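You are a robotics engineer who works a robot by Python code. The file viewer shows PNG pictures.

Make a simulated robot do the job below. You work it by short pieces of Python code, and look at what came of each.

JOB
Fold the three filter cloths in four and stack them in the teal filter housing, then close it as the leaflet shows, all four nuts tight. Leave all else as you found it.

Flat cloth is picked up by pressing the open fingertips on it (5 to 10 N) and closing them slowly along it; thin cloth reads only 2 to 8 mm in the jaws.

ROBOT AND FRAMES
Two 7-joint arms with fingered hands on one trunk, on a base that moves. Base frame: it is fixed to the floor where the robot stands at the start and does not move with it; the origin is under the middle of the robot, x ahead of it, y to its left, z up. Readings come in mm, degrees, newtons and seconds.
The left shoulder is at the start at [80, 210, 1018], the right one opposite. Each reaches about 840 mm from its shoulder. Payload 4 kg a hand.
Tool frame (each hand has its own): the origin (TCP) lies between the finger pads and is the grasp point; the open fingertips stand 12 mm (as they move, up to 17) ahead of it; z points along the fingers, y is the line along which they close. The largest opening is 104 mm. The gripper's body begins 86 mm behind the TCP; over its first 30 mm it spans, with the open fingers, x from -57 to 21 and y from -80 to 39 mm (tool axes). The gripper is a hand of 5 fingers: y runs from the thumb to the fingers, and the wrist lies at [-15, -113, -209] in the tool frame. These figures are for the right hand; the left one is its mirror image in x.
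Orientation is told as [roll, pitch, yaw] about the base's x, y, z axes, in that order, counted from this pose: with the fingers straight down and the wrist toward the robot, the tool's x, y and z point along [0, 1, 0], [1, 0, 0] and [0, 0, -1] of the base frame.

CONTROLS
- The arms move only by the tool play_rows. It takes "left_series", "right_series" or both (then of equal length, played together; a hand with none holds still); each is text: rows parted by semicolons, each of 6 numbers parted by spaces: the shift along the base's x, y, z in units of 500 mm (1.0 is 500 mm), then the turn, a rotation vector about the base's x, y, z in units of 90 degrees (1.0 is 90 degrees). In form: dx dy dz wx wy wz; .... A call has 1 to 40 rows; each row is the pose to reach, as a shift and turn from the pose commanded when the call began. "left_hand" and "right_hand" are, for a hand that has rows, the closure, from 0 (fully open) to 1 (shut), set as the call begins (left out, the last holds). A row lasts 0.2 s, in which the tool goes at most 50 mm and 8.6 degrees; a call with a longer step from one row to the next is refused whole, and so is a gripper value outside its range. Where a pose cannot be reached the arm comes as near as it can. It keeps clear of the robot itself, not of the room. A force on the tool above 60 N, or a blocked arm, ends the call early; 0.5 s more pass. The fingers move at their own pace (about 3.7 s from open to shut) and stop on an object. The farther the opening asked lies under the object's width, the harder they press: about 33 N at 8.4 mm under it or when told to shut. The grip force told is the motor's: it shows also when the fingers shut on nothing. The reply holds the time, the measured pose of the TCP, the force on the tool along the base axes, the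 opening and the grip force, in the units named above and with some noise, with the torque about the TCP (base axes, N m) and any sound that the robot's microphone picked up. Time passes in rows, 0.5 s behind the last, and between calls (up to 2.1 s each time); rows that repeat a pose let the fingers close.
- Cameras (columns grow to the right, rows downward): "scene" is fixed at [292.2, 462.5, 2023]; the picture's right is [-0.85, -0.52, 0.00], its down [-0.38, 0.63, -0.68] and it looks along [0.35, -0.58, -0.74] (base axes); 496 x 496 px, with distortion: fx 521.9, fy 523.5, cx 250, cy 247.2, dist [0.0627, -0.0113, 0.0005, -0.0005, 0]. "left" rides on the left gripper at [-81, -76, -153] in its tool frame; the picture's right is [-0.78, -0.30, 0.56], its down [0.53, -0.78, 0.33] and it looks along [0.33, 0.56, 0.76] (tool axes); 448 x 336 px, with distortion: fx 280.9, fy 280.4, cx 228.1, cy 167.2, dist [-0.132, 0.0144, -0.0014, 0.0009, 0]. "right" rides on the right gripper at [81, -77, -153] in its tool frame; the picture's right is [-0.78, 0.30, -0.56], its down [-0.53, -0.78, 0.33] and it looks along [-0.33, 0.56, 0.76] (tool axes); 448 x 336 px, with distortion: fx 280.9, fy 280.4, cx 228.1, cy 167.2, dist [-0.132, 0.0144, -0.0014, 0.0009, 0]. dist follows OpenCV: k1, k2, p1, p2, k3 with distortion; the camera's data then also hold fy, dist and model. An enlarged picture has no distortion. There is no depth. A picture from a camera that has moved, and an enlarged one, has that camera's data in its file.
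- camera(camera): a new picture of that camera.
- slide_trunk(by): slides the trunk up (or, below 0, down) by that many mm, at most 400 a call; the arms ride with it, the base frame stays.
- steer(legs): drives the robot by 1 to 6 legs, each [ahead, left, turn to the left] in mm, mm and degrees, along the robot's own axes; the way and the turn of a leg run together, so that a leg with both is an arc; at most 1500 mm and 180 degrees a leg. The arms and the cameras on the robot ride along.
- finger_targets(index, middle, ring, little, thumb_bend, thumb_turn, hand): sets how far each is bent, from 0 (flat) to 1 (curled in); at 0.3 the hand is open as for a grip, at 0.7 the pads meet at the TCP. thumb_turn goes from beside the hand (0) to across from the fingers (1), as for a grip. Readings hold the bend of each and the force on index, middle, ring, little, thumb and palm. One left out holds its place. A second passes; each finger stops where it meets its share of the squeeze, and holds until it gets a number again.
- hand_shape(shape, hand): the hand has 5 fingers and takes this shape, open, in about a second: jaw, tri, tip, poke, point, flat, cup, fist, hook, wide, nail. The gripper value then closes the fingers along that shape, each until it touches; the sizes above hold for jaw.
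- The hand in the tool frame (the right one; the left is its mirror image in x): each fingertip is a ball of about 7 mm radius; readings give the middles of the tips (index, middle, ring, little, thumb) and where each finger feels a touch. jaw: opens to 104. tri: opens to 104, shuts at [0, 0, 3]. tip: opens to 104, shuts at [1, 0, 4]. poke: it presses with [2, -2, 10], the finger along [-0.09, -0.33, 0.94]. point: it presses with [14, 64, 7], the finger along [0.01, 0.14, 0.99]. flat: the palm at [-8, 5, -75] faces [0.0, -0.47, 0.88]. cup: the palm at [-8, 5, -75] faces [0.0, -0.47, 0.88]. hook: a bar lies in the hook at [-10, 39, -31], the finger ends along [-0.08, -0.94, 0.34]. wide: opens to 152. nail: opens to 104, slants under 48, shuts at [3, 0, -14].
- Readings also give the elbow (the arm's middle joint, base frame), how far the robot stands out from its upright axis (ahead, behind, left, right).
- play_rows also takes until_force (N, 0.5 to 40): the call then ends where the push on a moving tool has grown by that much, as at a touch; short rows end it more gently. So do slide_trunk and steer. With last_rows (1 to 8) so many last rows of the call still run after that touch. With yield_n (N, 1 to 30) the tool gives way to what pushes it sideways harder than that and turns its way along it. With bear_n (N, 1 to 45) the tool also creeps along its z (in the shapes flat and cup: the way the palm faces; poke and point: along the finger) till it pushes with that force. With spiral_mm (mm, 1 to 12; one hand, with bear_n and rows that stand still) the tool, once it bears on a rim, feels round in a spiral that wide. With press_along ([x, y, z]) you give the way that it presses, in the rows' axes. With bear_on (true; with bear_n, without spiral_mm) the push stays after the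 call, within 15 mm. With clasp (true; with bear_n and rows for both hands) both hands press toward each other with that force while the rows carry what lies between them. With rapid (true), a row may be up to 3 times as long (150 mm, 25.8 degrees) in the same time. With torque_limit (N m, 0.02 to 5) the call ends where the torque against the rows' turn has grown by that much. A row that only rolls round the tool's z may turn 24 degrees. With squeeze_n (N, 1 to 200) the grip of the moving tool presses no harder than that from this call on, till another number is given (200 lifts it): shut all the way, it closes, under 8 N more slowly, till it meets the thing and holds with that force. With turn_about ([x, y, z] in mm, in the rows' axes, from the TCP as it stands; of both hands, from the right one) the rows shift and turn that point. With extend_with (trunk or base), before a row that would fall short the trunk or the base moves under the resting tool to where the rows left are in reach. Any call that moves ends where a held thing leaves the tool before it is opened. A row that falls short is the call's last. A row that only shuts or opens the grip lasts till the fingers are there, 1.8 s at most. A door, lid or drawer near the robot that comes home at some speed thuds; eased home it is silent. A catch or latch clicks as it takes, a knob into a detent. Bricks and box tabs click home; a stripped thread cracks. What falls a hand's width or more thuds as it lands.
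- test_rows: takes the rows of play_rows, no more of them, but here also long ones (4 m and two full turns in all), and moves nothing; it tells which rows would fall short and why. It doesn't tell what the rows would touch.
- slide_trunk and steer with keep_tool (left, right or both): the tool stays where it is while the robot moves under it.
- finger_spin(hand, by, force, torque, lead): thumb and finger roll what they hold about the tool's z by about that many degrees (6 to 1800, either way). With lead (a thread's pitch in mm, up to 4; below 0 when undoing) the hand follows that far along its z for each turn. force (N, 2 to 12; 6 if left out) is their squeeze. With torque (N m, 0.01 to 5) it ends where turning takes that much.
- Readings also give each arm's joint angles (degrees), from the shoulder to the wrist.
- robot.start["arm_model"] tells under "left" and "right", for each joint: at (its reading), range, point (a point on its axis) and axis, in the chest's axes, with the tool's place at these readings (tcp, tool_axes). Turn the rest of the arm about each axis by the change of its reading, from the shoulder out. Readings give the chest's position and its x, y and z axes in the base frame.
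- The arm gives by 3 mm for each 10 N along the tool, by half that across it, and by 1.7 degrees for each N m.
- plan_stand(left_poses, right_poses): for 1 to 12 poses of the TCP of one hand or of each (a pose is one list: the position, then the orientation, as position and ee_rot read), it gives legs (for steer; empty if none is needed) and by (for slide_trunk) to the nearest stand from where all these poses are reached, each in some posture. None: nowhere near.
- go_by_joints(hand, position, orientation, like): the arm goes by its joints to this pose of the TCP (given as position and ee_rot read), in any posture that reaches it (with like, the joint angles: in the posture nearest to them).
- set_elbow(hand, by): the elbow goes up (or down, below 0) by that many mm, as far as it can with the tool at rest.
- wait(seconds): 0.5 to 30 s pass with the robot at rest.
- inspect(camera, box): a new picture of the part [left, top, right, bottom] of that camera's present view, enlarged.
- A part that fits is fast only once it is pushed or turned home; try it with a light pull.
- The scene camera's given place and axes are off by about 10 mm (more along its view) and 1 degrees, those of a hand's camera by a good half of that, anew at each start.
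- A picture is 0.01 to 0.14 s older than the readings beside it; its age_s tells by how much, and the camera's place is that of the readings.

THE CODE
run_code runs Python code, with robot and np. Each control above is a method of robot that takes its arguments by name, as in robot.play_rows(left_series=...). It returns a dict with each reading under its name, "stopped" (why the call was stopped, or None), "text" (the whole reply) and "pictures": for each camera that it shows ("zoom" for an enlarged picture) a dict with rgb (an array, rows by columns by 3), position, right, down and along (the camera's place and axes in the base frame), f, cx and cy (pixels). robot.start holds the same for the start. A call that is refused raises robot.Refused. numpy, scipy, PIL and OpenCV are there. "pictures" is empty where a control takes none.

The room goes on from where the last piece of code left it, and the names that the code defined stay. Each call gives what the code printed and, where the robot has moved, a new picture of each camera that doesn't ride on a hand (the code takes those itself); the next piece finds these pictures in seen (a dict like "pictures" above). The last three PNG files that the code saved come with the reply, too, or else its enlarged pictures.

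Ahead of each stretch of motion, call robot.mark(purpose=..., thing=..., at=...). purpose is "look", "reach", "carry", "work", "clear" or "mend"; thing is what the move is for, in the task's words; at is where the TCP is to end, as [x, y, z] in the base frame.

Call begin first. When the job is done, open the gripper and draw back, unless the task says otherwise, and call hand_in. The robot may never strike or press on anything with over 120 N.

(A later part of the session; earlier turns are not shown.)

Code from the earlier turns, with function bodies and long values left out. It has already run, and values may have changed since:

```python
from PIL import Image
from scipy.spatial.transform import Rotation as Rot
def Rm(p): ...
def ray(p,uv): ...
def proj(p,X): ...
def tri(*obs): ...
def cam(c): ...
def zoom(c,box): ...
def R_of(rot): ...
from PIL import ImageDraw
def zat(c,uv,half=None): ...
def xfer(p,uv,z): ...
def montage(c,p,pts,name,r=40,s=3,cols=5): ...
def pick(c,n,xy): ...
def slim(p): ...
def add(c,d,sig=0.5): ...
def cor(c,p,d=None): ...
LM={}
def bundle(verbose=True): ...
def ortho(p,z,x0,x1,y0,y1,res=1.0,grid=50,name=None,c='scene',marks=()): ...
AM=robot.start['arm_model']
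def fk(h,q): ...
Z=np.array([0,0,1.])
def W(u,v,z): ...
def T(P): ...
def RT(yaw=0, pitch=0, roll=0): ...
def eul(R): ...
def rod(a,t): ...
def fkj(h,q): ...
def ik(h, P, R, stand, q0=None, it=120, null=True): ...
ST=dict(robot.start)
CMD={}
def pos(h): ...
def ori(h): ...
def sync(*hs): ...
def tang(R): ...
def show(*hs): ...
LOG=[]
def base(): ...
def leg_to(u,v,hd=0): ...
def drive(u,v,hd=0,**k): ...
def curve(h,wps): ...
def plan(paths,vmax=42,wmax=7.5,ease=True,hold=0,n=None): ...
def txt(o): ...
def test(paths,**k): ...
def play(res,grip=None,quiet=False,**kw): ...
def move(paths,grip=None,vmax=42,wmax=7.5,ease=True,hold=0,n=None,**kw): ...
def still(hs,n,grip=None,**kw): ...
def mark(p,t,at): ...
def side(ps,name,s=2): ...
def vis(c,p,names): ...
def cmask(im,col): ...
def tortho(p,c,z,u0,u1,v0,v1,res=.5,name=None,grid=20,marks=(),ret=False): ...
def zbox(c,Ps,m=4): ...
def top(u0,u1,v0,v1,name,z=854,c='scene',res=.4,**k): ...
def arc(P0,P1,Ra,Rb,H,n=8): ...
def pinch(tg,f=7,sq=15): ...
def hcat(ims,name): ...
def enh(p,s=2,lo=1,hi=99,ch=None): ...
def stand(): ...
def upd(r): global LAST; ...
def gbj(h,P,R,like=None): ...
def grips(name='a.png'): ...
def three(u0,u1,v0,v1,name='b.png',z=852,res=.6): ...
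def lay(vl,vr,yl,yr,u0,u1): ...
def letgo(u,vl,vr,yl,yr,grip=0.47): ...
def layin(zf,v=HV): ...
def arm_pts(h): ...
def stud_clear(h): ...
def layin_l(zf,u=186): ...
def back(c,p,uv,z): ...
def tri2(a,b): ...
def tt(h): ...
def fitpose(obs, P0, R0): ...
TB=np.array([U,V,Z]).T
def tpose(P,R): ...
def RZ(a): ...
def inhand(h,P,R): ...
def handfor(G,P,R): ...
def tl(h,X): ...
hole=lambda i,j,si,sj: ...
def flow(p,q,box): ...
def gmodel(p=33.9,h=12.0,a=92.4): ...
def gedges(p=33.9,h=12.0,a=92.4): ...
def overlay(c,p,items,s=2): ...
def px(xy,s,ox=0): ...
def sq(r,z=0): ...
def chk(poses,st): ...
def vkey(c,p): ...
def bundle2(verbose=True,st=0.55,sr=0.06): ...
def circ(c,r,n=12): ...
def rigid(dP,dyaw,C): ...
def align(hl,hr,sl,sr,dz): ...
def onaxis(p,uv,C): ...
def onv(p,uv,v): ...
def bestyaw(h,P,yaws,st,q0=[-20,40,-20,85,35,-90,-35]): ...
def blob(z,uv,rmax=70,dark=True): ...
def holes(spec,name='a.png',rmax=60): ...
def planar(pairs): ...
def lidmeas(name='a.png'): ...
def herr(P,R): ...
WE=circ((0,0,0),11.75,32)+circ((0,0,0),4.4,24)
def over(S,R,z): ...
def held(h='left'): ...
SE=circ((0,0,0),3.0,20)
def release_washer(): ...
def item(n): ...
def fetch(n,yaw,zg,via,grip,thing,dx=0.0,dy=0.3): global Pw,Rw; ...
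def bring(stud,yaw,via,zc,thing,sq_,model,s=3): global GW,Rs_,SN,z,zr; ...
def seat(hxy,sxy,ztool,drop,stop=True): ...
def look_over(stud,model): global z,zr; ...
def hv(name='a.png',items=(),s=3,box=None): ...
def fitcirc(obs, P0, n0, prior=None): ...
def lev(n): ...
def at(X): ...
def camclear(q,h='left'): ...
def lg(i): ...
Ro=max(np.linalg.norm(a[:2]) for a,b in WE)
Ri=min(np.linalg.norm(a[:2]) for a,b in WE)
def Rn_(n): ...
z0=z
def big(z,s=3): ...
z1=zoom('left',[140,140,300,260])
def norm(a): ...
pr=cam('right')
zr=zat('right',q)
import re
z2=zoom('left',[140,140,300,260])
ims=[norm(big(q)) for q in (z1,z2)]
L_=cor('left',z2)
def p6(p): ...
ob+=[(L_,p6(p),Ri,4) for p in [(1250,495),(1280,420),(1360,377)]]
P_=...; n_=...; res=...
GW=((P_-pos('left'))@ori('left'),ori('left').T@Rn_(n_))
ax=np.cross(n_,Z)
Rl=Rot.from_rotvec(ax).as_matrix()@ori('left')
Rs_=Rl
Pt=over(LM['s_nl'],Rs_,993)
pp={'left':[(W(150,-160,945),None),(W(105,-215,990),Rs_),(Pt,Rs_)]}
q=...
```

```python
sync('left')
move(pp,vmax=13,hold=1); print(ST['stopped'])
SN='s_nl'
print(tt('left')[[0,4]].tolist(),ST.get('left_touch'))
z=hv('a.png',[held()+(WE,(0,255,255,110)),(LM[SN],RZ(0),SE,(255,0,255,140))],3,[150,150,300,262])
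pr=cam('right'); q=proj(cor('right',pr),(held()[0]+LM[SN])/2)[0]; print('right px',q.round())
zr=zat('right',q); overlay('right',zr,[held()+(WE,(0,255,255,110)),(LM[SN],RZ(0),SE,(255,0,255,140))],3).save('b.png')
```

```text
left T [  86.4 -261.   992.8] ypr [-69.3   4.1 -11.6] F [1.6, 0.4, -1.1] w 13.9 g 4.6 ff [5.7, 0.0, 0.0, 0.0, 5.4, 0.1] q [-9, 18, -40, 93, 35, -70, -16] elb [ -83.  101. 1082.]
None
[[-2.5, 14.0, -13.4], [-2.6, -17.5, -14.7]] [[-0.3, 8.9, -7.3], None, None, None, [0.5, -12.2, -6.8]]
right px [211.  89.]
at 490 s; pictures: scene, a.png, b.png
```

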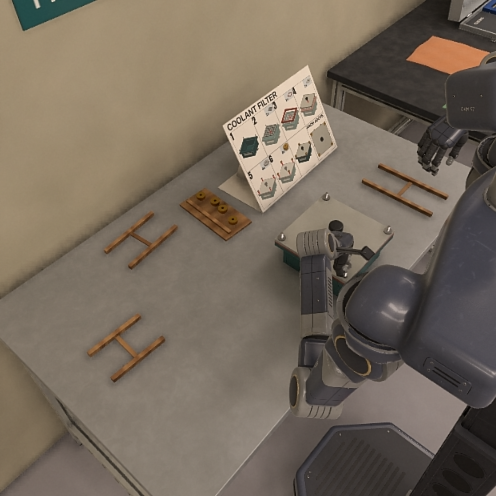

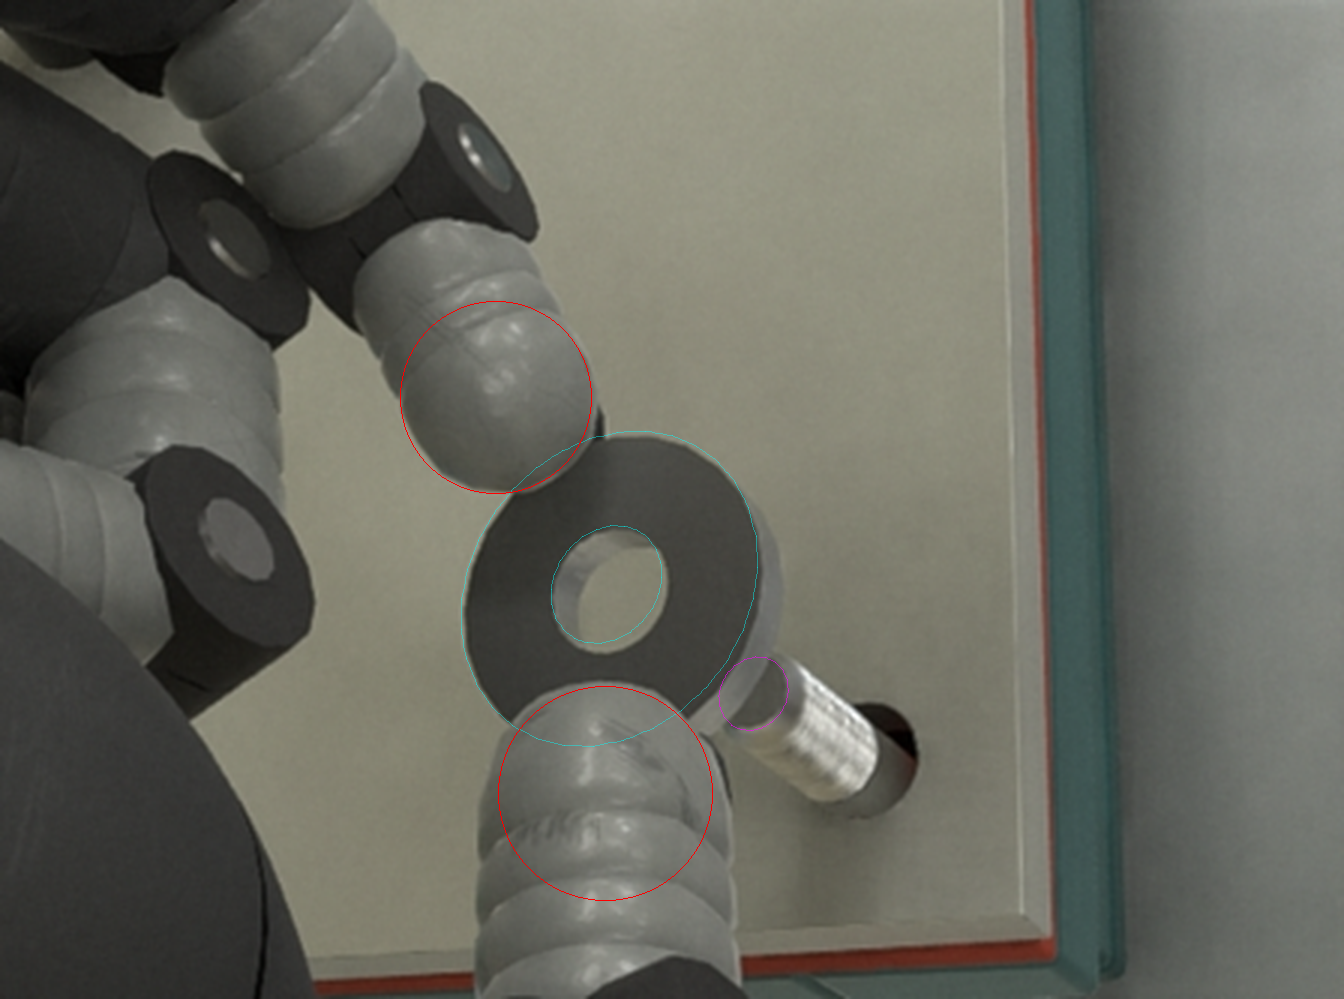

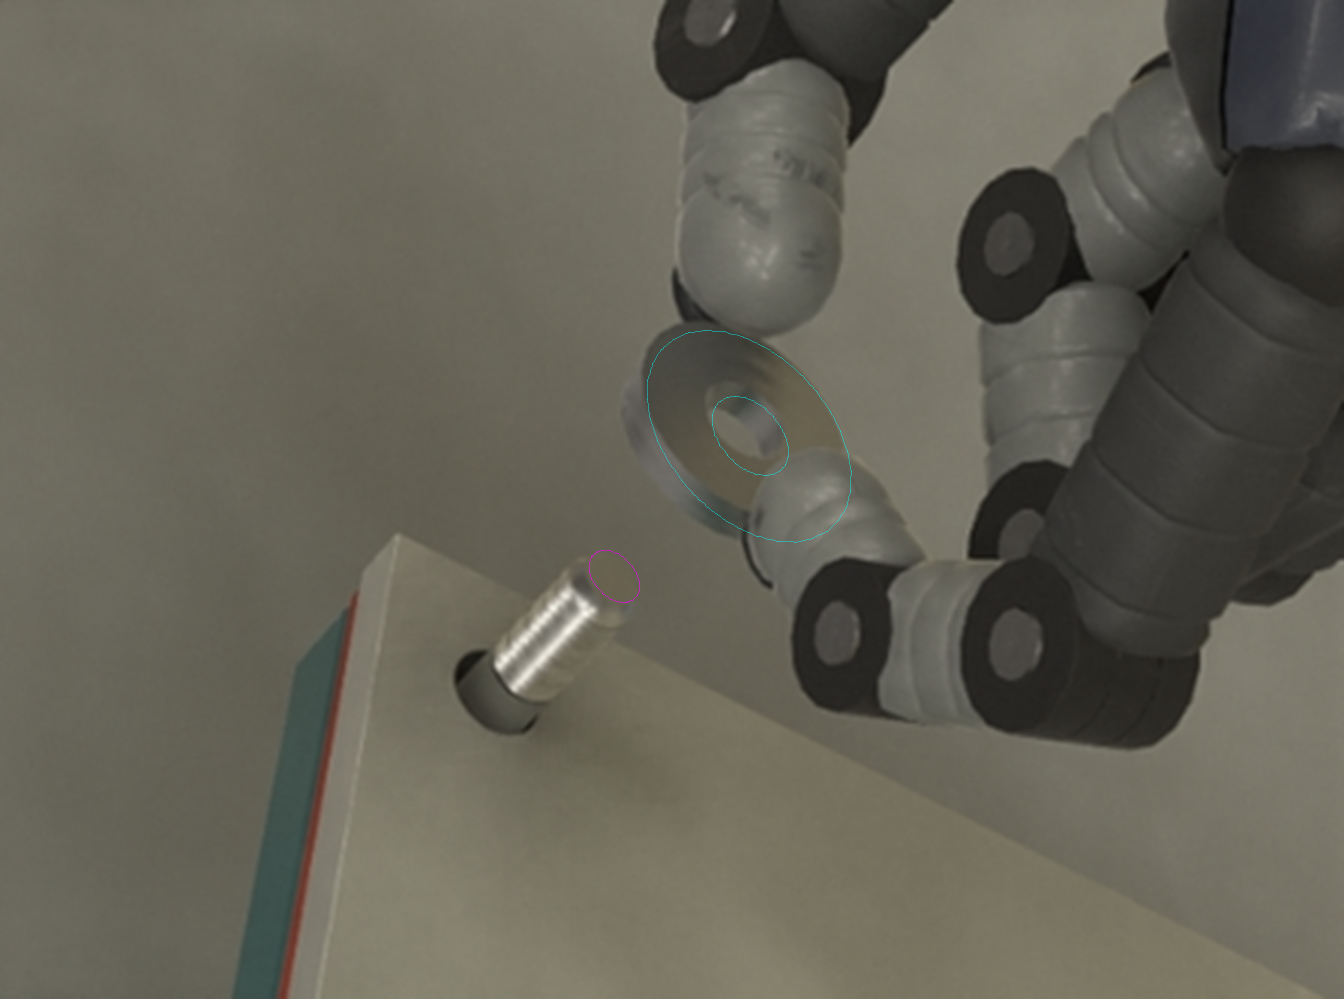

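```python
L_=cor('left',z); R_=cor('right',zr)
Ph,e=tri((L_,px((611,590),3)),(R_,px((744,424),3))); print(T(Ph).round(1),e,tl('left',Ph))
ob=[(L_,px(p,3),Ro,0) for p in [(650,436),(710,456),(752,515),(762,585),(745,650),(700,706),(465,615),(472,560),(500,510),(475,670),(505,716)]]
ob+=[(L_,px(p,3),Ri,0) for p in [(620,528),(669,580),(650,632),(603,654),(553,600),(570,548)]]
ob+=[(R_,px(p,3),Ro,0) for p in [(690,321),(642,375),(660,440),(715,500),(800,365),(845,440)]]
P_,n_,res=fitcirc(ob,Ph,Z.copy()); print(T(P_).round(1),tl('left',P_),(TB.T@n_).round(3),res)
overlay('left',z,[(P_,Rn_(n_),WE,(0,255,255,140))],3).save('a.png')
overlay('right',zr,[(P_,Rn_(n_),WE,(0,255,255,140))],3).save('b.png')
Sp,e=tri((L_,px((753,694),3)),(R_,px((612,576),3))); print(T(Sp).round(1),e)
```

```text
[  83.2 -259.5 1001.7] [0.2, 0.2] [-4.2 -1.9 -8.4]
[  83.3 -259.5 1001.9] [-4.2 -1.8 -8.6] [-0.021  0.027  0.999] [-0.18 -0.06 -0.26 -0.17 -0.01 -0.19 -0.13  0.14 -0.02 -0.23 -0.27  0.11
  0.09  0.33  0.33  0.15  0.45  0.06  0.18  0.1  -0.02  0.1  -0.14]
[  83.6 -260.3  975.3] [0.1, 0.1]
at 490 s; pictures: a.png, b.png
```

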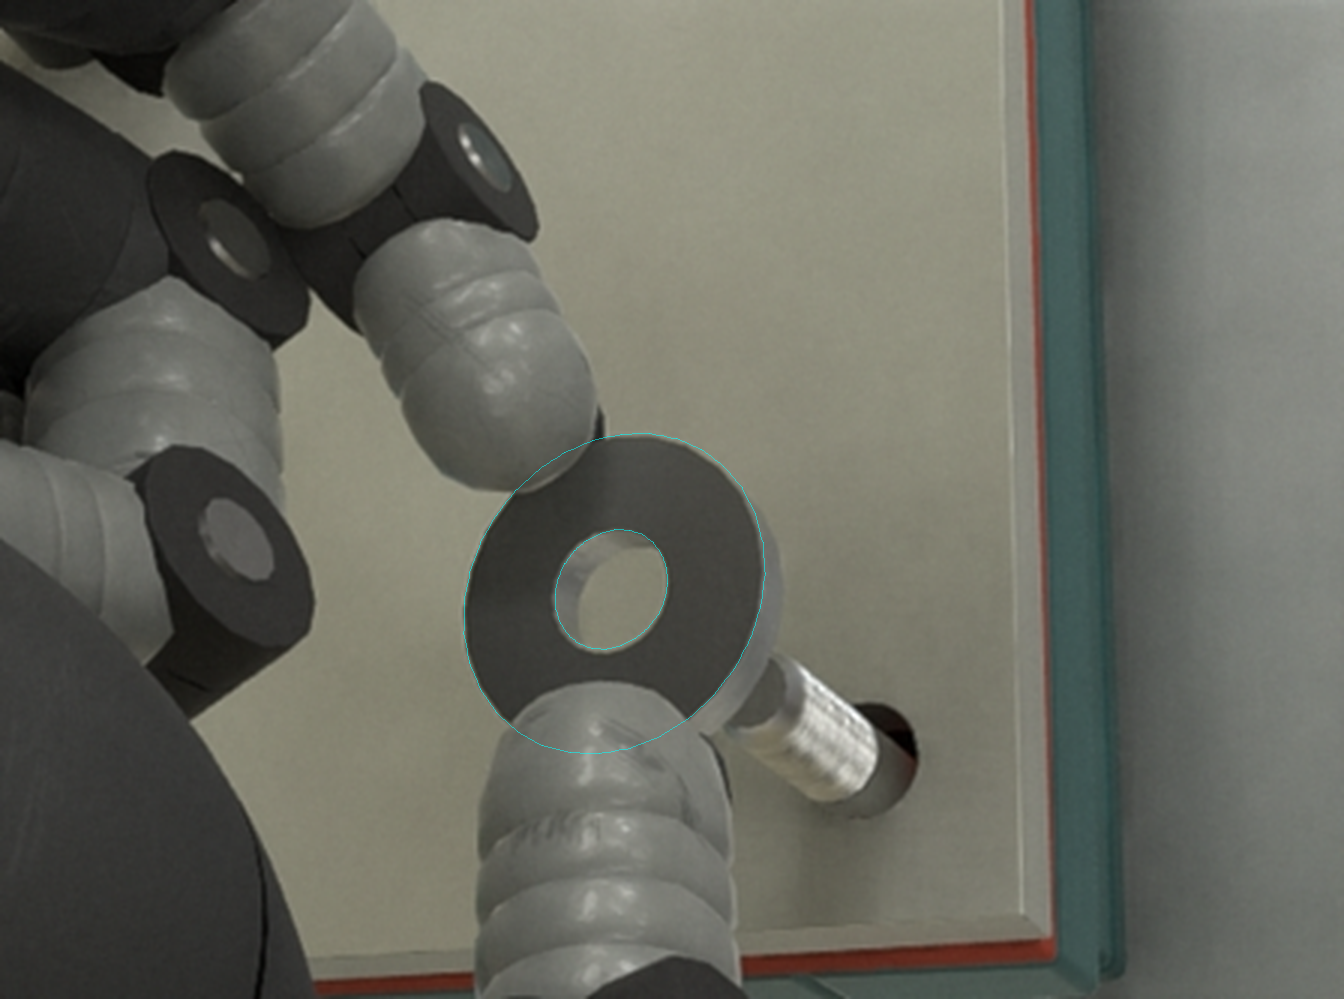

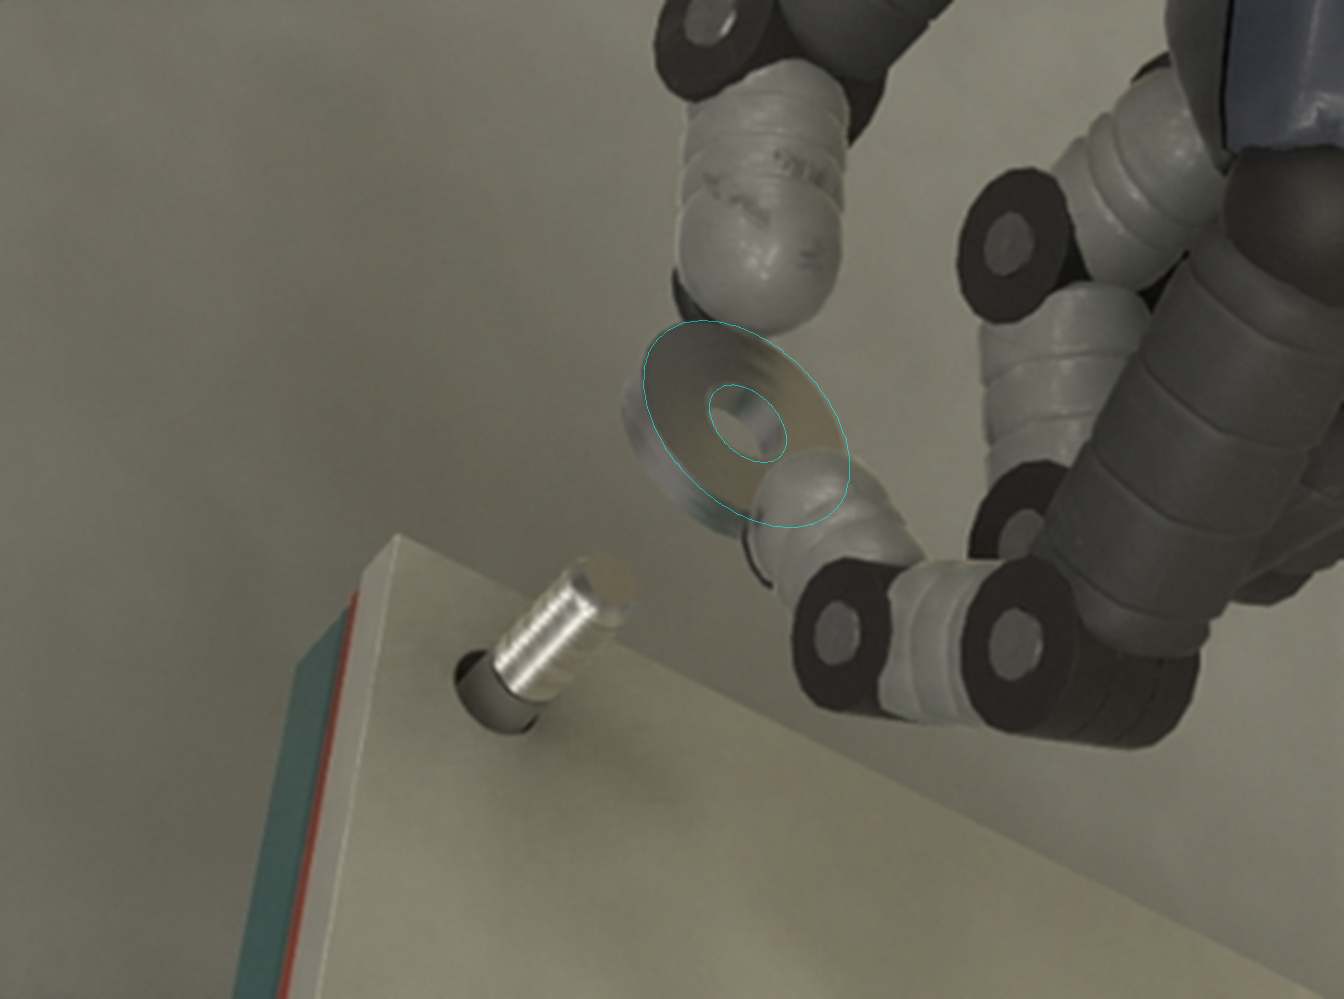

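```python
sync('left'); P0,R0=CMD['left']; d=Sp-(Ph+P_)/2; GW=(((Ph+P_)/2-pos('left'))@ori('left'),ori('left').T@Rn_(n_))
P1=P0+d+Z*12
move({'left':[(P1,None),(P1-Z*6,None),(P1-Z*18,None)]},vmax=4,ease=True); print(ST['stopped'],ST.get('left_touch'))
z=hv('a.png',[held()+(WE,(0,255,255,110)),(LM[SN],RZ(0),SE,(255,0,255,140))],3,[150,150,300,262])
pr=cam('right'); q=proj(cor('right',pr),(held()[0]+LM[SN])/2)[0]
zr=zat('right',q); overlay('right',zr,[held()+(WE,(0,255,255,110)),(LM[SN],RZ(0),SE,(255,0,255,140))],3).save('b.png')
```

```text
left T [  86.2 -262.3  960.7] ypr [-69.3   4.2 -11.6] F [0.6, -0.5, 0.8] w 13.9 g 4.7 ff [5.7, 0.1, 0.1, 0.1, 5.4, 0.0] q [-9, 16, -40, 88, 35, -65, -20] elb [ -93.  103. 1079.]
None [[-0.3, 9.6, -7.4], None, None, None, [-0.2, -12.3, -7.3]]
at 493 s; pictures: scene, a.png, b.png
```

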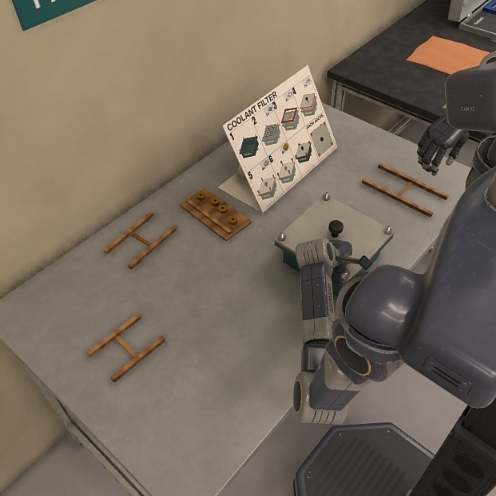

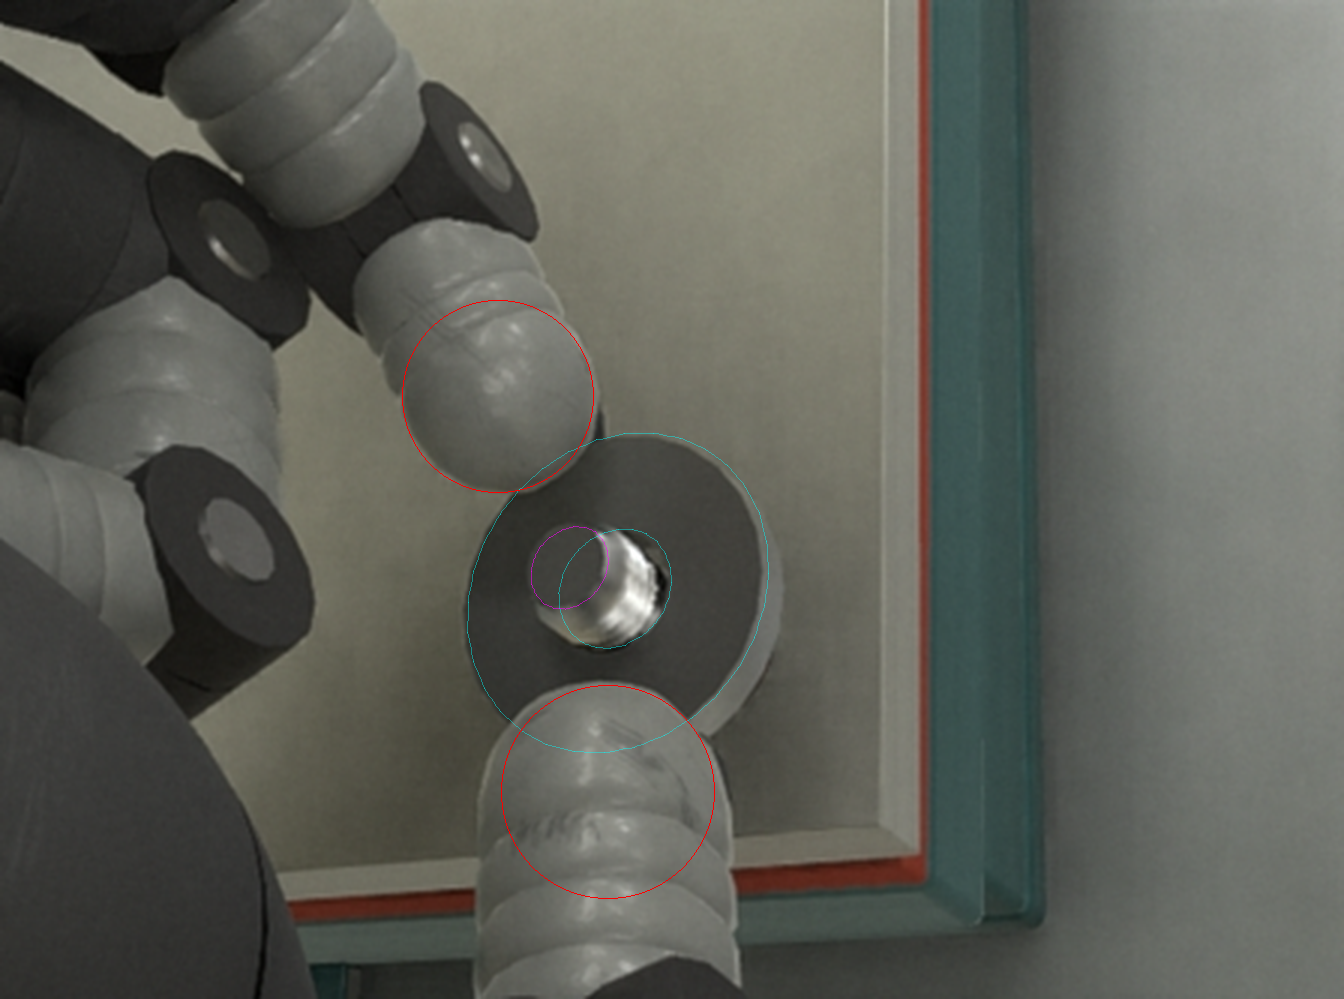

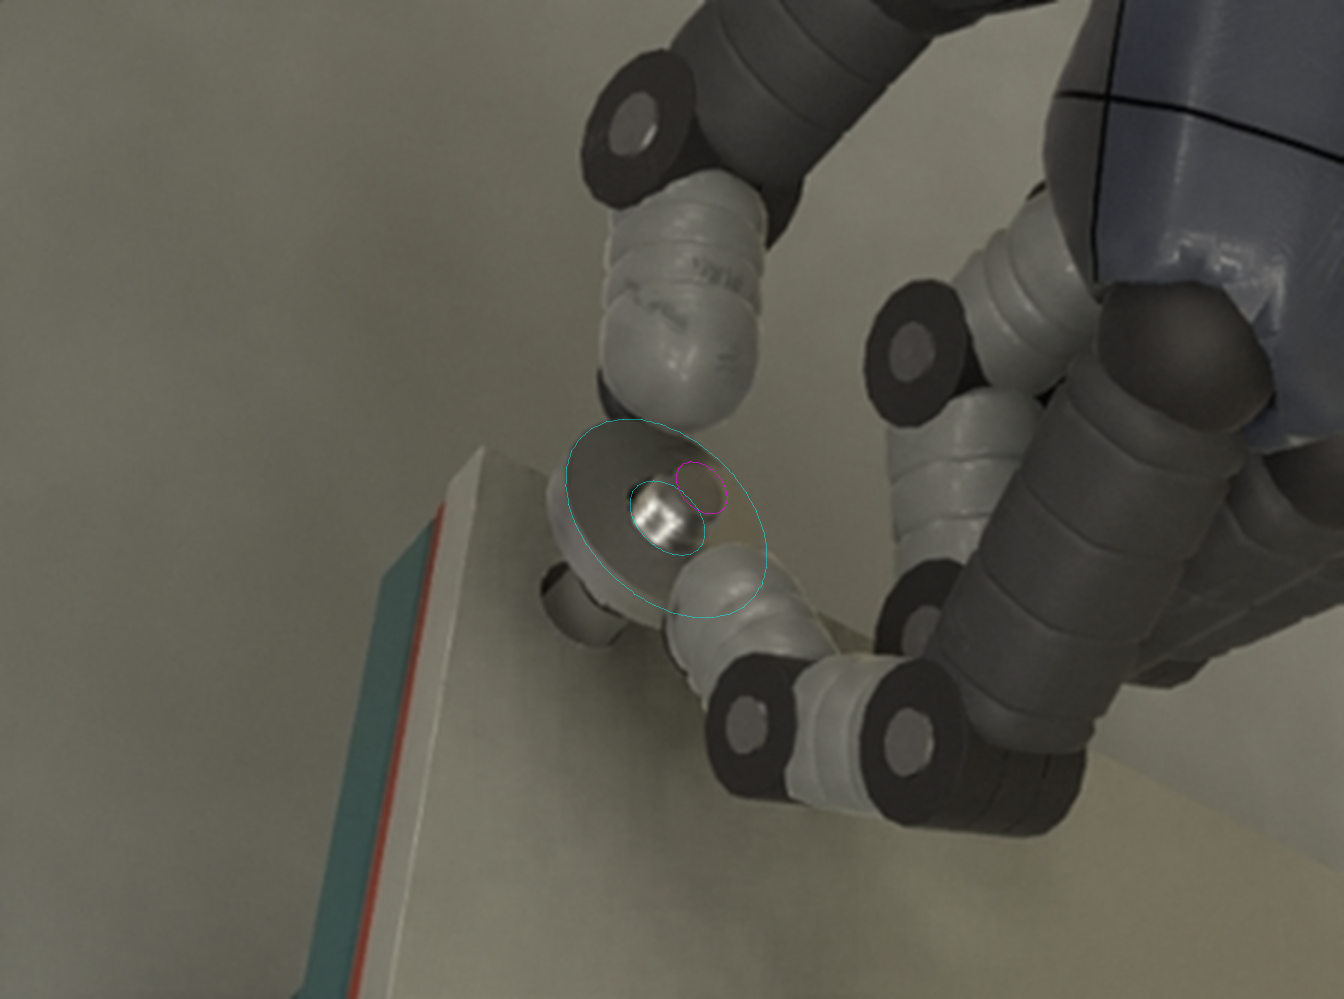

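```python
import time as _t
t0=_t.time()
def score(P,yaw,st,q0=[-10,30,-30,75,35,-70,-35]):
    q,e,m,el=ik('left',P,RT(yaw,0,0),st,q0,it=45)
    cc=camclear(q)[0][0]
    s=min(m,(q[3]-8)*1.5,(cc-70)*0.8,(135-q[3])) if e<1.5 else -e
    return s,q,el
tasks={'n1':(W(499,-279,873),[-20,-35,-50]),'n2':(W(557,-294,873),[-55,-70]),'n3':(W(598,-303,873),[-10,-30,-50]),'n4':(W(651,-292,873),[-10,-30,-50]),
 'nl':(W(84,-260,985),[-40,-70,-100,-130]),'nr':(W(85,-468,985),[-70,-95,-120,-145]),'fl':(W(292,-259,985),[-40,-70,-100]),'fr':(W(293,-467,985),[-50,-75,-100])}
for st3 in [(-31,-207,0),(-120,-200,0),(-40,-80,0),(-40,-80,-25),(-90,-130,-15),(-20,20,-35)]:
    for cz in (1220,1300,1380):
        o=[]
        for k,(P,ys) in tasks.items():
            b=max((score(P,y,st3+(cz,))[0],y) for y in ys); o.append('%s %4d/%4d'%(k,b[0],b[1]))
        print(st3,cz,' '.join(o))
    if _t.time()-t0>200: break
print(_t.time()-t0)
```

```text
(-31, -207, 0) 1220 n1   37/ -20 n2   37/ -55 n3   37/ -10 n4   23/ -10 nl    7/-130 nr   34/-120 fl   26/-100 fr   34/-100
(-31, -207, 0) 1300 n1   37/ -20 n2   37/ -55 n3   32/ -30 n4  -25/ -10 nl    4/ -40 nr   37/ -95 fl   20/-100 fr   37/ -75
(-31, -207, 0) 1380 n1   37/ -20 n2   21/ -55 n3   -4/ -30 n4 -200/ -30 nl   14/ -40 nr   37/ -70 fl   28/ -70 fr   37/ -50
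(-120, -200, 0) 1220 n1   37/ -20 n2   -9/ -55 n3  -43/ -10 n4 -204/ -30 nl   20/-130 nr   33/-120 fl   25/-100 fr   37/ -75
(-120, -200, 0) 1300 n1   37/ -20 n2 -114/ -55 n3  -86/ -10 n4 -280/ -10 nl   16/-130 nr   37/ -95 fl   29/ -40 fr   37/ -50
(-120, -200, 0) 1380 n1   20/ -20 n2 -230/ -55 n3 -290/ -10 n4 -270/ -10 nl   16/ -40 nr   37/ -70 fl   37/ -40 fr   37/ -50
(-40, -80, 0) 1220 n1   37/ -20 n2   18/ -55 n3  -14/ -30 n4 -289/ -30 nl   32/-130 nr   37/ -95 fl   30/-100 fr   37/ -50
(-40, -80, 0) 1300 n1   37/ -35 n2  -95/ -70 n3 -116/ -50 n4 -303/ -50 nl   31/-130 nr   37/ -70 fl   34/ -70 fr   37/ -50
(-40, -80, 0) 1380 n1   18/ -35 n2 -135/ -55 n3 -261/ -30 n4 -394/ -10 nl   33/-100 nr   37/ -70 fl   37/ -40 fr   28/ -50
(-40, -80, -25) 1220 n1   37/ -35 n2   37/ -55 n3   37/ -10 n4   37/ -30 nl   15/-130 nr   36/-120 fl   22/-100 fr   35/-100
(-40, -80, -25) 1300 n1   37/ -20 n2   37/ -55 n3   37/ -30 n4   24/ -30 nl   20/-130 nr   37/ -95 fl   23/-100 fr   37/ -75
(-40, -80, -25) 1380 n1   37/ -20 n2   35/ -55 n3   21/ -30 n4 -165/ -30 nl   22/-130 nr   37/ -70 fl   29/ -40 fr   37/ -50
(-90, -130, -15) 1220 n1   37/ -20 n2   37/ -55 n3   30/ -30 n4  -10/ -10 nl   16/-130 nr   34/-120 fl   25/-100 fr   35/ -75
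(-90, -130, -15) 1300 n1   37/ -20 n2   28/ -55 n3   10/ -30 n4 -190/ -30 nl   17/-130 nr   37/ -95 fl   27/ -70 fr   37/ -50
(-90, -130, -15) 1380 n1   37/ -20 n2  -58/ -55 n3 -126/ -30 n4 -313/ -30 nl   22/ -40 nr   37/ -70 fl   35/ -70 fr   37/ -50
(-20, 20, -35) 1220 n1   37/ -35 n2   37/ -55 n3   37/ -10 n4   34/ -30 nl   28/-130 nr   37/ -95 fl   23/-100 fr   37/ -75
(-20, 20, -35) 1300 n1   37/ -20 n2   37/ -55 n3   35/ -30 n4   18/ -30 nl   31/-130 nr   37/ -70 fl   29/-100 fr   37/ -50
(-20, 20, -35) 1380 n1   37/ -20 n2   30/ -55 n3    6/ -30 n4  -74/ -30 nl   35/-100 nr   37/ -70 fl   37/ -70 fr   37/ -75
5.430867433547974
at 493 s; pictures: none, as the robot has not moved
```

```python
t0=_t.time(); R_=[]
YS=[-20,-40,-60,-80,-100,-120]
picks={'n1':(W(499,-279,873),[-25]),'n2':(W(557,-294,873),[-60]),'n3':(W(598,-303,873),[-25]),'n4':(W(651,-292,873),[-25])}
studs={'nl':W(84,-260,985),'nr':W(85,-468,985),'fl':W(292,-259,985),'fr':W(293,-467,985)}
for hd in (-20,-30,-40):
  for u in (-60,-20):
    for v in (-80,-30,20,70):
      for cz in (1270,1310,1350):
        st=(u,v,hd,cz)
        a=[score(P,ys[0],st)[0] for P,ys in picks.values()]
        if min(a)<8: continue
        b=[]
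        for k,P in studs.items():
            s=np.array([score(P,y,st)[0] for y in YS]); w=[min(s[i:i+3]) for i in range(4)]; b.append((int(max(w)),YS[int(np.argmax(w))+1]))
        R_.append((min(min(a),min(x[0] for x in b)),st,np.int32(a).tolist(),b))
R_.sort(key=lambda r:-r[0])
for r in R_[:14]: print(r)
print(_t.time()-t0)
```

```text
(23, (-20, 20, -40, 1310), [37, 37, 37, 27], [(23, -100), (37, -100), (26, -80), (37, -80)])
(21, (-20, -30, -30, 1310), [37, 37, 37, 24], [(21, -100), (37, -100), (24, -80), (37, -80)])
(19, (-20, -30, -40, 1350), [37, 37, 37, 34], [(19, -80), (37, -100), (21, -60), (37, -80)])
(np.float64(16.5), (-60, 20, -40, 1270), [37, 37, 36, 16], [(17, -100), (37, -100), (23, -100), (36, -80)])
(16, (-20, -80, -20, 1310), [37, 37, 37, 19], [(16, -100), (37, -100), (22, -60), (37, -80)])
(16, (-20, -80, -30, 1350), [37, 37, 37, 30], [(16, -80), (37, -100), (19, -40), (37, -80)])
(15, (-20, -30, -30, 1270), [37, 37, 37, 32], [(15, -100), (36, -100), (22, -100), (37, -80)])
(np.float64(15.0), (-60, -30, -40, 1350), [37, 37, 35, 15], [(18, -80), (37, -100), (23, -60), (37, -60)])
(15, (-20, -30, -40, 1310), [37, 37, 37, 37], [(15, -100), (37, -100), (16, -60), (37, -80)])
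(15, (-20, 20, -40, 1270), [37, 37, 37, 35], [(15, -100), (37, -100), (22, -100), (37, -80)])
(14, (-60, -30, -40, 1310), [37, 37, 37, 28], [(14, -80), (37, -100), (19, -60), (36, -80)])
(13, (-20, -80, -20, 1270), [37, 37, 37, 28], [(13, -100), (34, -100), (22, -100), (36, -80)])
(12, (-20, -30, -40, 1270), [37, 37, 37, 37], [(12, -100), (31, -100), (15, -100), (32, -80)])
(np.float64(12.0), (-20, 20, -40, 1350), [37, 37, 31, 12], [(29, -100), (37, -80), (30, -80), (37, -60)])
12.120746612548828
at 493 s; pictures: none, as the robot has not moved
```

```python
zc=zoom('scene',[280,300,496,496]); im=Image.fromarray(zc['rgb']); a=np.array(im).astype(float); a=255*(a/255)**0.6
zc2=dict(zc); zc2['rgb']=a.astype('uint8')
b=base()[0]
def vline(u,v,z0,z1): return (W(u,v,0),np.eye(3),[(np.array([0,0,z0]),np.array([0,0,z1]))],None)
it=[]
for hw,col in ((60,(255,0,0,160)),(90,(0,255,0,160)),(120,(0,255,255,160))):
    P,R,E,_=vline(b[0]-64,b[1]+hw,250,900); it.append((P,R,E,col))
overlay('scene',zc2,it,2).save('a.png')
```

```text
at 493 s; pictures: a.png
```

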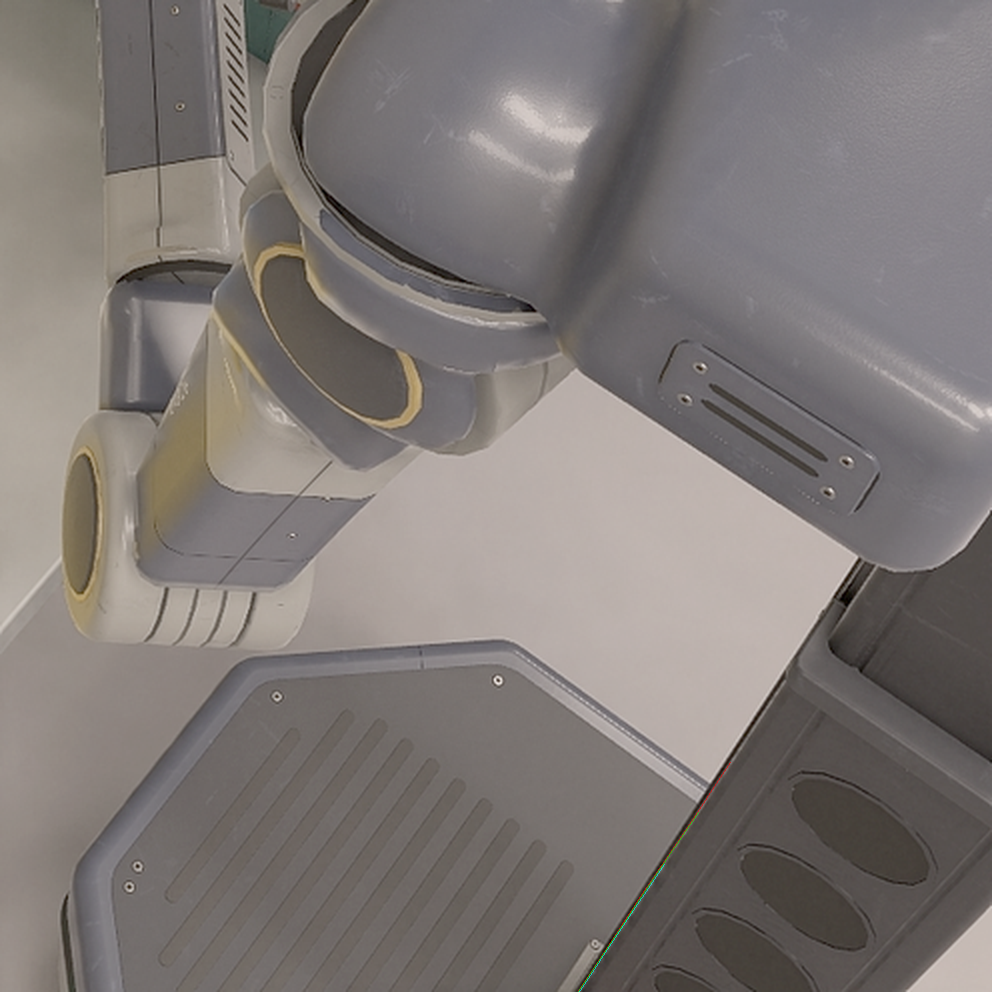

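```python
r=LOG[192]; P=np.array(r['left_position']); R=R_of(r['left_ee_rot'])
pl=cam('left'); Rrel=ori('left').T@Rm(pl); prel=(np.array(pl['position'])-pos('left'))@ori('left')
q=dict(pl); q['position']=P+R@prel; q['right'],q['down'],q['along']=(R@Rrel).T; q=cor('left',q)
for xy in [(803,324),(818,300),(860,190),(894,95),(896,372)]:
    o,v=ray(q,px(xy,2)); o=T(o); v=TB.T@v; t=(b[0]-64-o[0])/v[0]; X=o+v*t; print(xy,(X-[b[0],b[1],0]).round())
for st3 in [(-40,0,-38),(-35,-10,-35),(-30,10,-38)]:
  for cz in (1371,1330,1290):
    st=st3+(cz,); a=[int(score(P,ys[0],st)[0]) for P,ys in picks.values()]
    print(st,a,{k:[int(score(P,y,st)[0]) for y in YS+[-140]] for k,P in studs.items()})
```

```text
(803, 324) [-64. -86. 254.]
(818, 300) [-64. -80. 353.]
(860, 190) [-64. -82. 620.]
(894, 95) [-64. -81. 755.]
(896, 372) [-64.  61. 275.]
(-40, 0, -38, 1371) [37, 36, 22, -8] {'nl': [3, 14, 26, 28, 28, 31, 24], 'nr': [13, 36, 37, 37, 37, 37, 31], 'fl': [22, 33, 31, 33, 29, 16, 4], 'fr': [32, 37, 37, 37, 37, 30, -39]}
(-40, 0, -38, 1330) [37, 37, 33, 13] {'nl': [-7, 7, 18, 24, 23, 27, 27], 'nr': [24, 30, 37, 37, 37, 37, 30], 'fl': [16, 25, 27, 28, 29, 19, 8], 'fr': [33, 37, 37, 37, 37, 29, 7]}
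(-40, 0, -38, 1290) [37, 37, 37, 26] {'nl': [-18, 1, 11, 19, 20, 23, 27], 'nr': [20, 25, 32, 37, 37, 37, 30], 'fl': [10, 18, 23, 25, 24, 23, 13], 'fr': [28, 34, 37, 37, 37, 28, 12]}
(-35, -10, -35, 1371) [37, 35, 21, -9] {'nl': [3, 14, 26, 28, 28, 31, 24], 'nr': [15, 35, 37, 37, 37, 37, 31], 'fl': [22, 33, 31, 33, 29, 16, 4], 'fr': [32, 37, 37, 37, 37, 29, -43]}
(-35, -10, -35, 1330) [37, 37, 33, 12] {'nl': [-9, 7, 18, 24, 23, 27, 27], 'nr': [24, 30, 37, 37, 37, 37, 30], 'fl': [16, 25, 27, 28, 29, 19, 8], 'fr': [33, 37, 37, 37, 37, 29, 6]}
(-35, -10, -35, 1290) [37, 37, 37, 26] {'nl': [-20, 1, 11, 19, 20, 23, 27], 'nr': [20, 25, 32, 37, 37, 37, 30], 'fl': [9, 17, 23, 25, 24, 23, 13], 'fr': [28, 34, 37, 37, 37, 28, 12]}
(-30, 10, -38, 1371) [37, 36, 21, -8] {'nl': [3, 13, 26, 31, 30, 33, 28], 'nr': [-9, 31, 37, 37, 37, 37, 31], 'fl': [21, 33, 32, 34, 31, 19, 6], 'fr': [26, 37, 37, 37, 37, 27, -84]}
(-30, 10, -38, 1330) [37, 37, 33, 15] {'nl': [-5, 7, 18, 26, 26, 29, 29], 'nr': [12, 32, 37, 37, 37, 37, 31], 'fl': [15, 25, 28, 29, 30, 20, 9], 'fr': [33, 37, 37, 37, 37, 30, -1]}
(-30, 10, -38, 1290) [37, 37, 37, 27] {'nl': [-15, 2, 11, 19, 22, 25, 28], 'nr': [21, 26, 33, 37, 37, 37, 30], 'fl': [9, 17, 23, 26, 25, 24, 14], 'fr': [29, 35, 37, 37, 37, 29, 12]}
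at 493 s; pictures: none, as the robot has not moved
```

```python
P0,R0=CMD['left']
move({'left':[(P0-Z*9.5,None)]},vmax=5,ease=False)
mark('clear','washer',P0+Z*75)
still(['left'],2,grip=0.66)
P0,R0=CMD['left']; P2=P0.copy(); P2[2]=1035
move({'left':[(P0+Z*30,None),(P2,RT(-60,0,0))]},vmax=30)
z=hv('a.png',[(LM[SN]-Z*18.2,RZ(0),WE,(0,255,255,110)),(LM[SN],RZ(0),SE,(255,0,255,140))],3,[180,170,330,282])
pr=cam('right'); q=proj(cor('right',pr),LM[SN]-Z*10)[0]
zr=zat('right',q); overlay('right',zr,[(LM[SN]-Z*18.2,RZ(0),WE,(0,255,255,110))],3).save('b.png')
```

```text
left T [  86.3 -262.2  951.2] ypr [-69.3   4.2 -11.7] F [0.7, -1.7, 1.1] w 13.9 g 5.1 ff [5.9, 0.0, 0.1, 0.0, 5.6, 0.0] q [-8, 16, -40, 87, 35, -64, -21] elb [ -97.  103. 1079.]
left T [  86.1 -262.2  951.4] ypr [-69.3   4.2 -11.6] F [0.4, -1.3, 1.0] w 35.2 g 0.0 ff [0.0, 0.0, 0.0, 0.0, 0.0, 0.1] q [-8, 16, -40, 87, 35, -64, -21] elb [ -97.  103. 1079.]
left T [  86.7 -262.8 1035.8] ypr [-59.9   0.1   0. ] F [0.8, -0.1, -2.3] w 35.2 g 0.0 ff [0.1, 0.1, 0.0, 0.0, 0.0, 0.0] q [-15, 24, -45, 101, 15, -80, 6] elb [ -55.   85. 1092.]
at 497 s; pictures: scene, a.png, b.png
```

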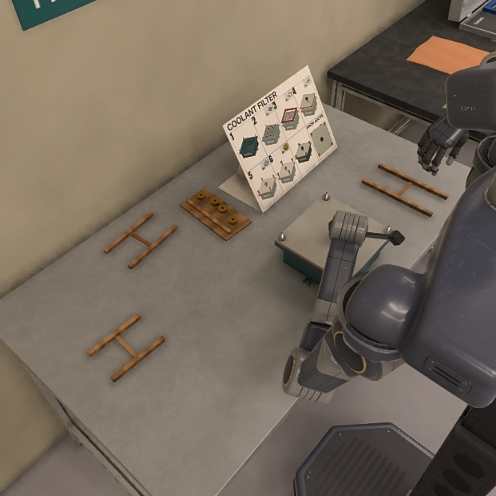

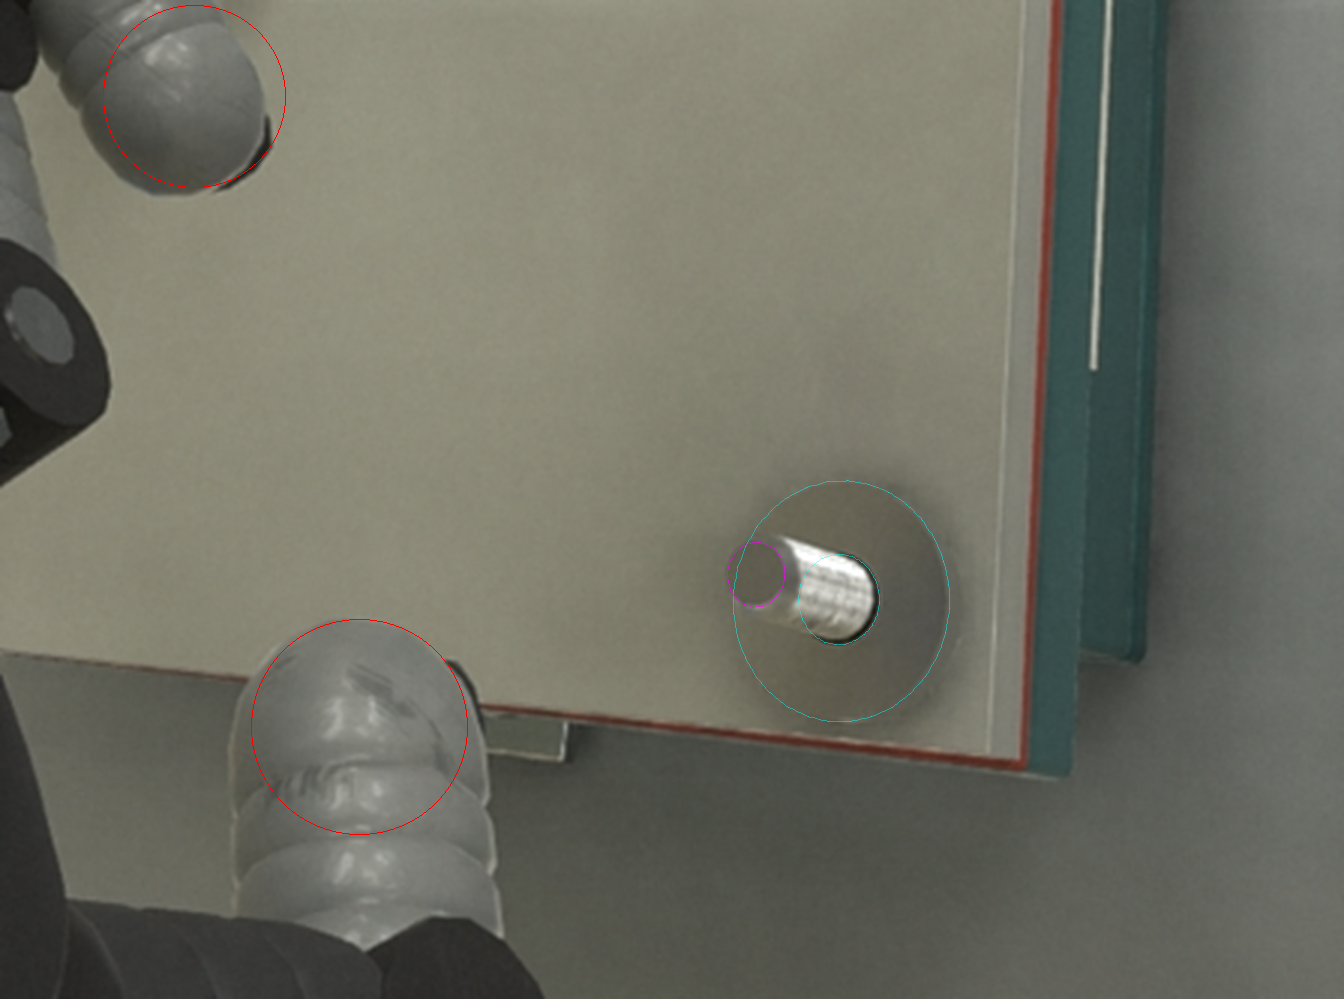

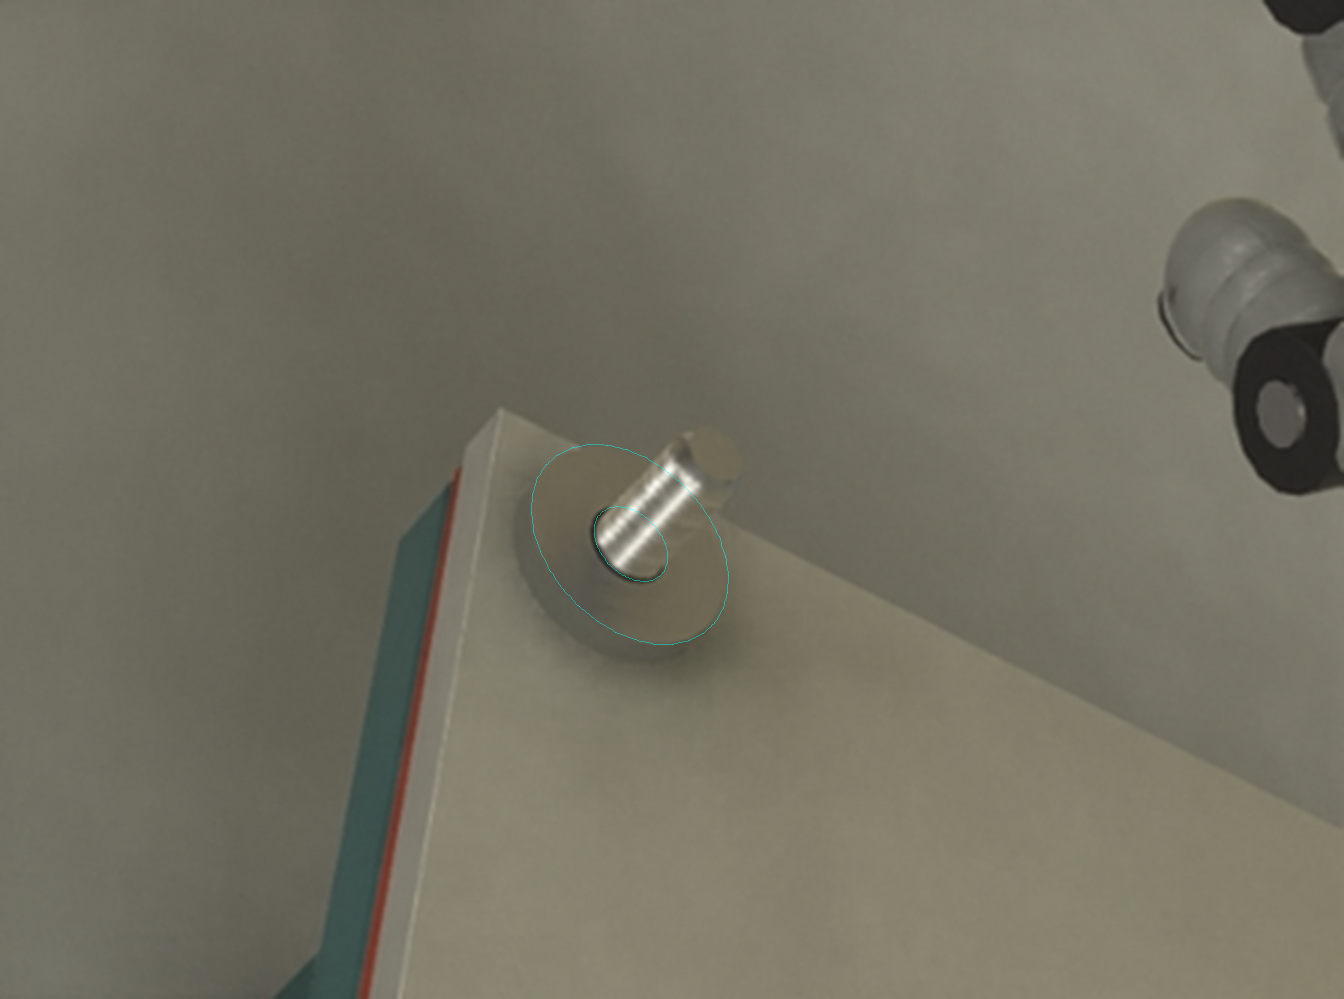

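```python
mark('reach','nut',W(499,-279,873))
upd(robot.hand_shape(shape='tip',hand='left'))
drive(-35,-10,-35); print(ST['stopped']); show()
pl=cam('left'); pr=cam('right')
hcat([Image.fromarray(pl['rgb']).resize((896,672),Image.LANCZOS),Image.fromarray(pr['rgb']).resize((896,672),Image.LANCZOS)],'b.png')
```

```text
base (array([-34.8, -11. ]), -34.6, 1371.9)
None
left T [ 145.7 -324.9 1035.8] ypr [-94.8  -0.    0. ] F [0.5, -0.5, -1.4] w 104.0 g 0.1 ff [0.0, 0.1, 0.0, 0.0, 0.0, 0.0] q [-16, 24, -45, 101, 15, -80, 6] elb [ 230.   42. 1092.]
right T [ -65.  -522.7 1169.1] ypr [40.3 -0.2 -0.1] F [-0.3, -3.1, 1.1] w 38.2 g 0.1 ff [0.0, 0.0, 0.0, 0.1, 0.0, 0.0] q [107, 70, -69, 95, 110, -109, -80] elb [-319. -392. 1264.]
at 500 s; pictures: scene, b.png
```

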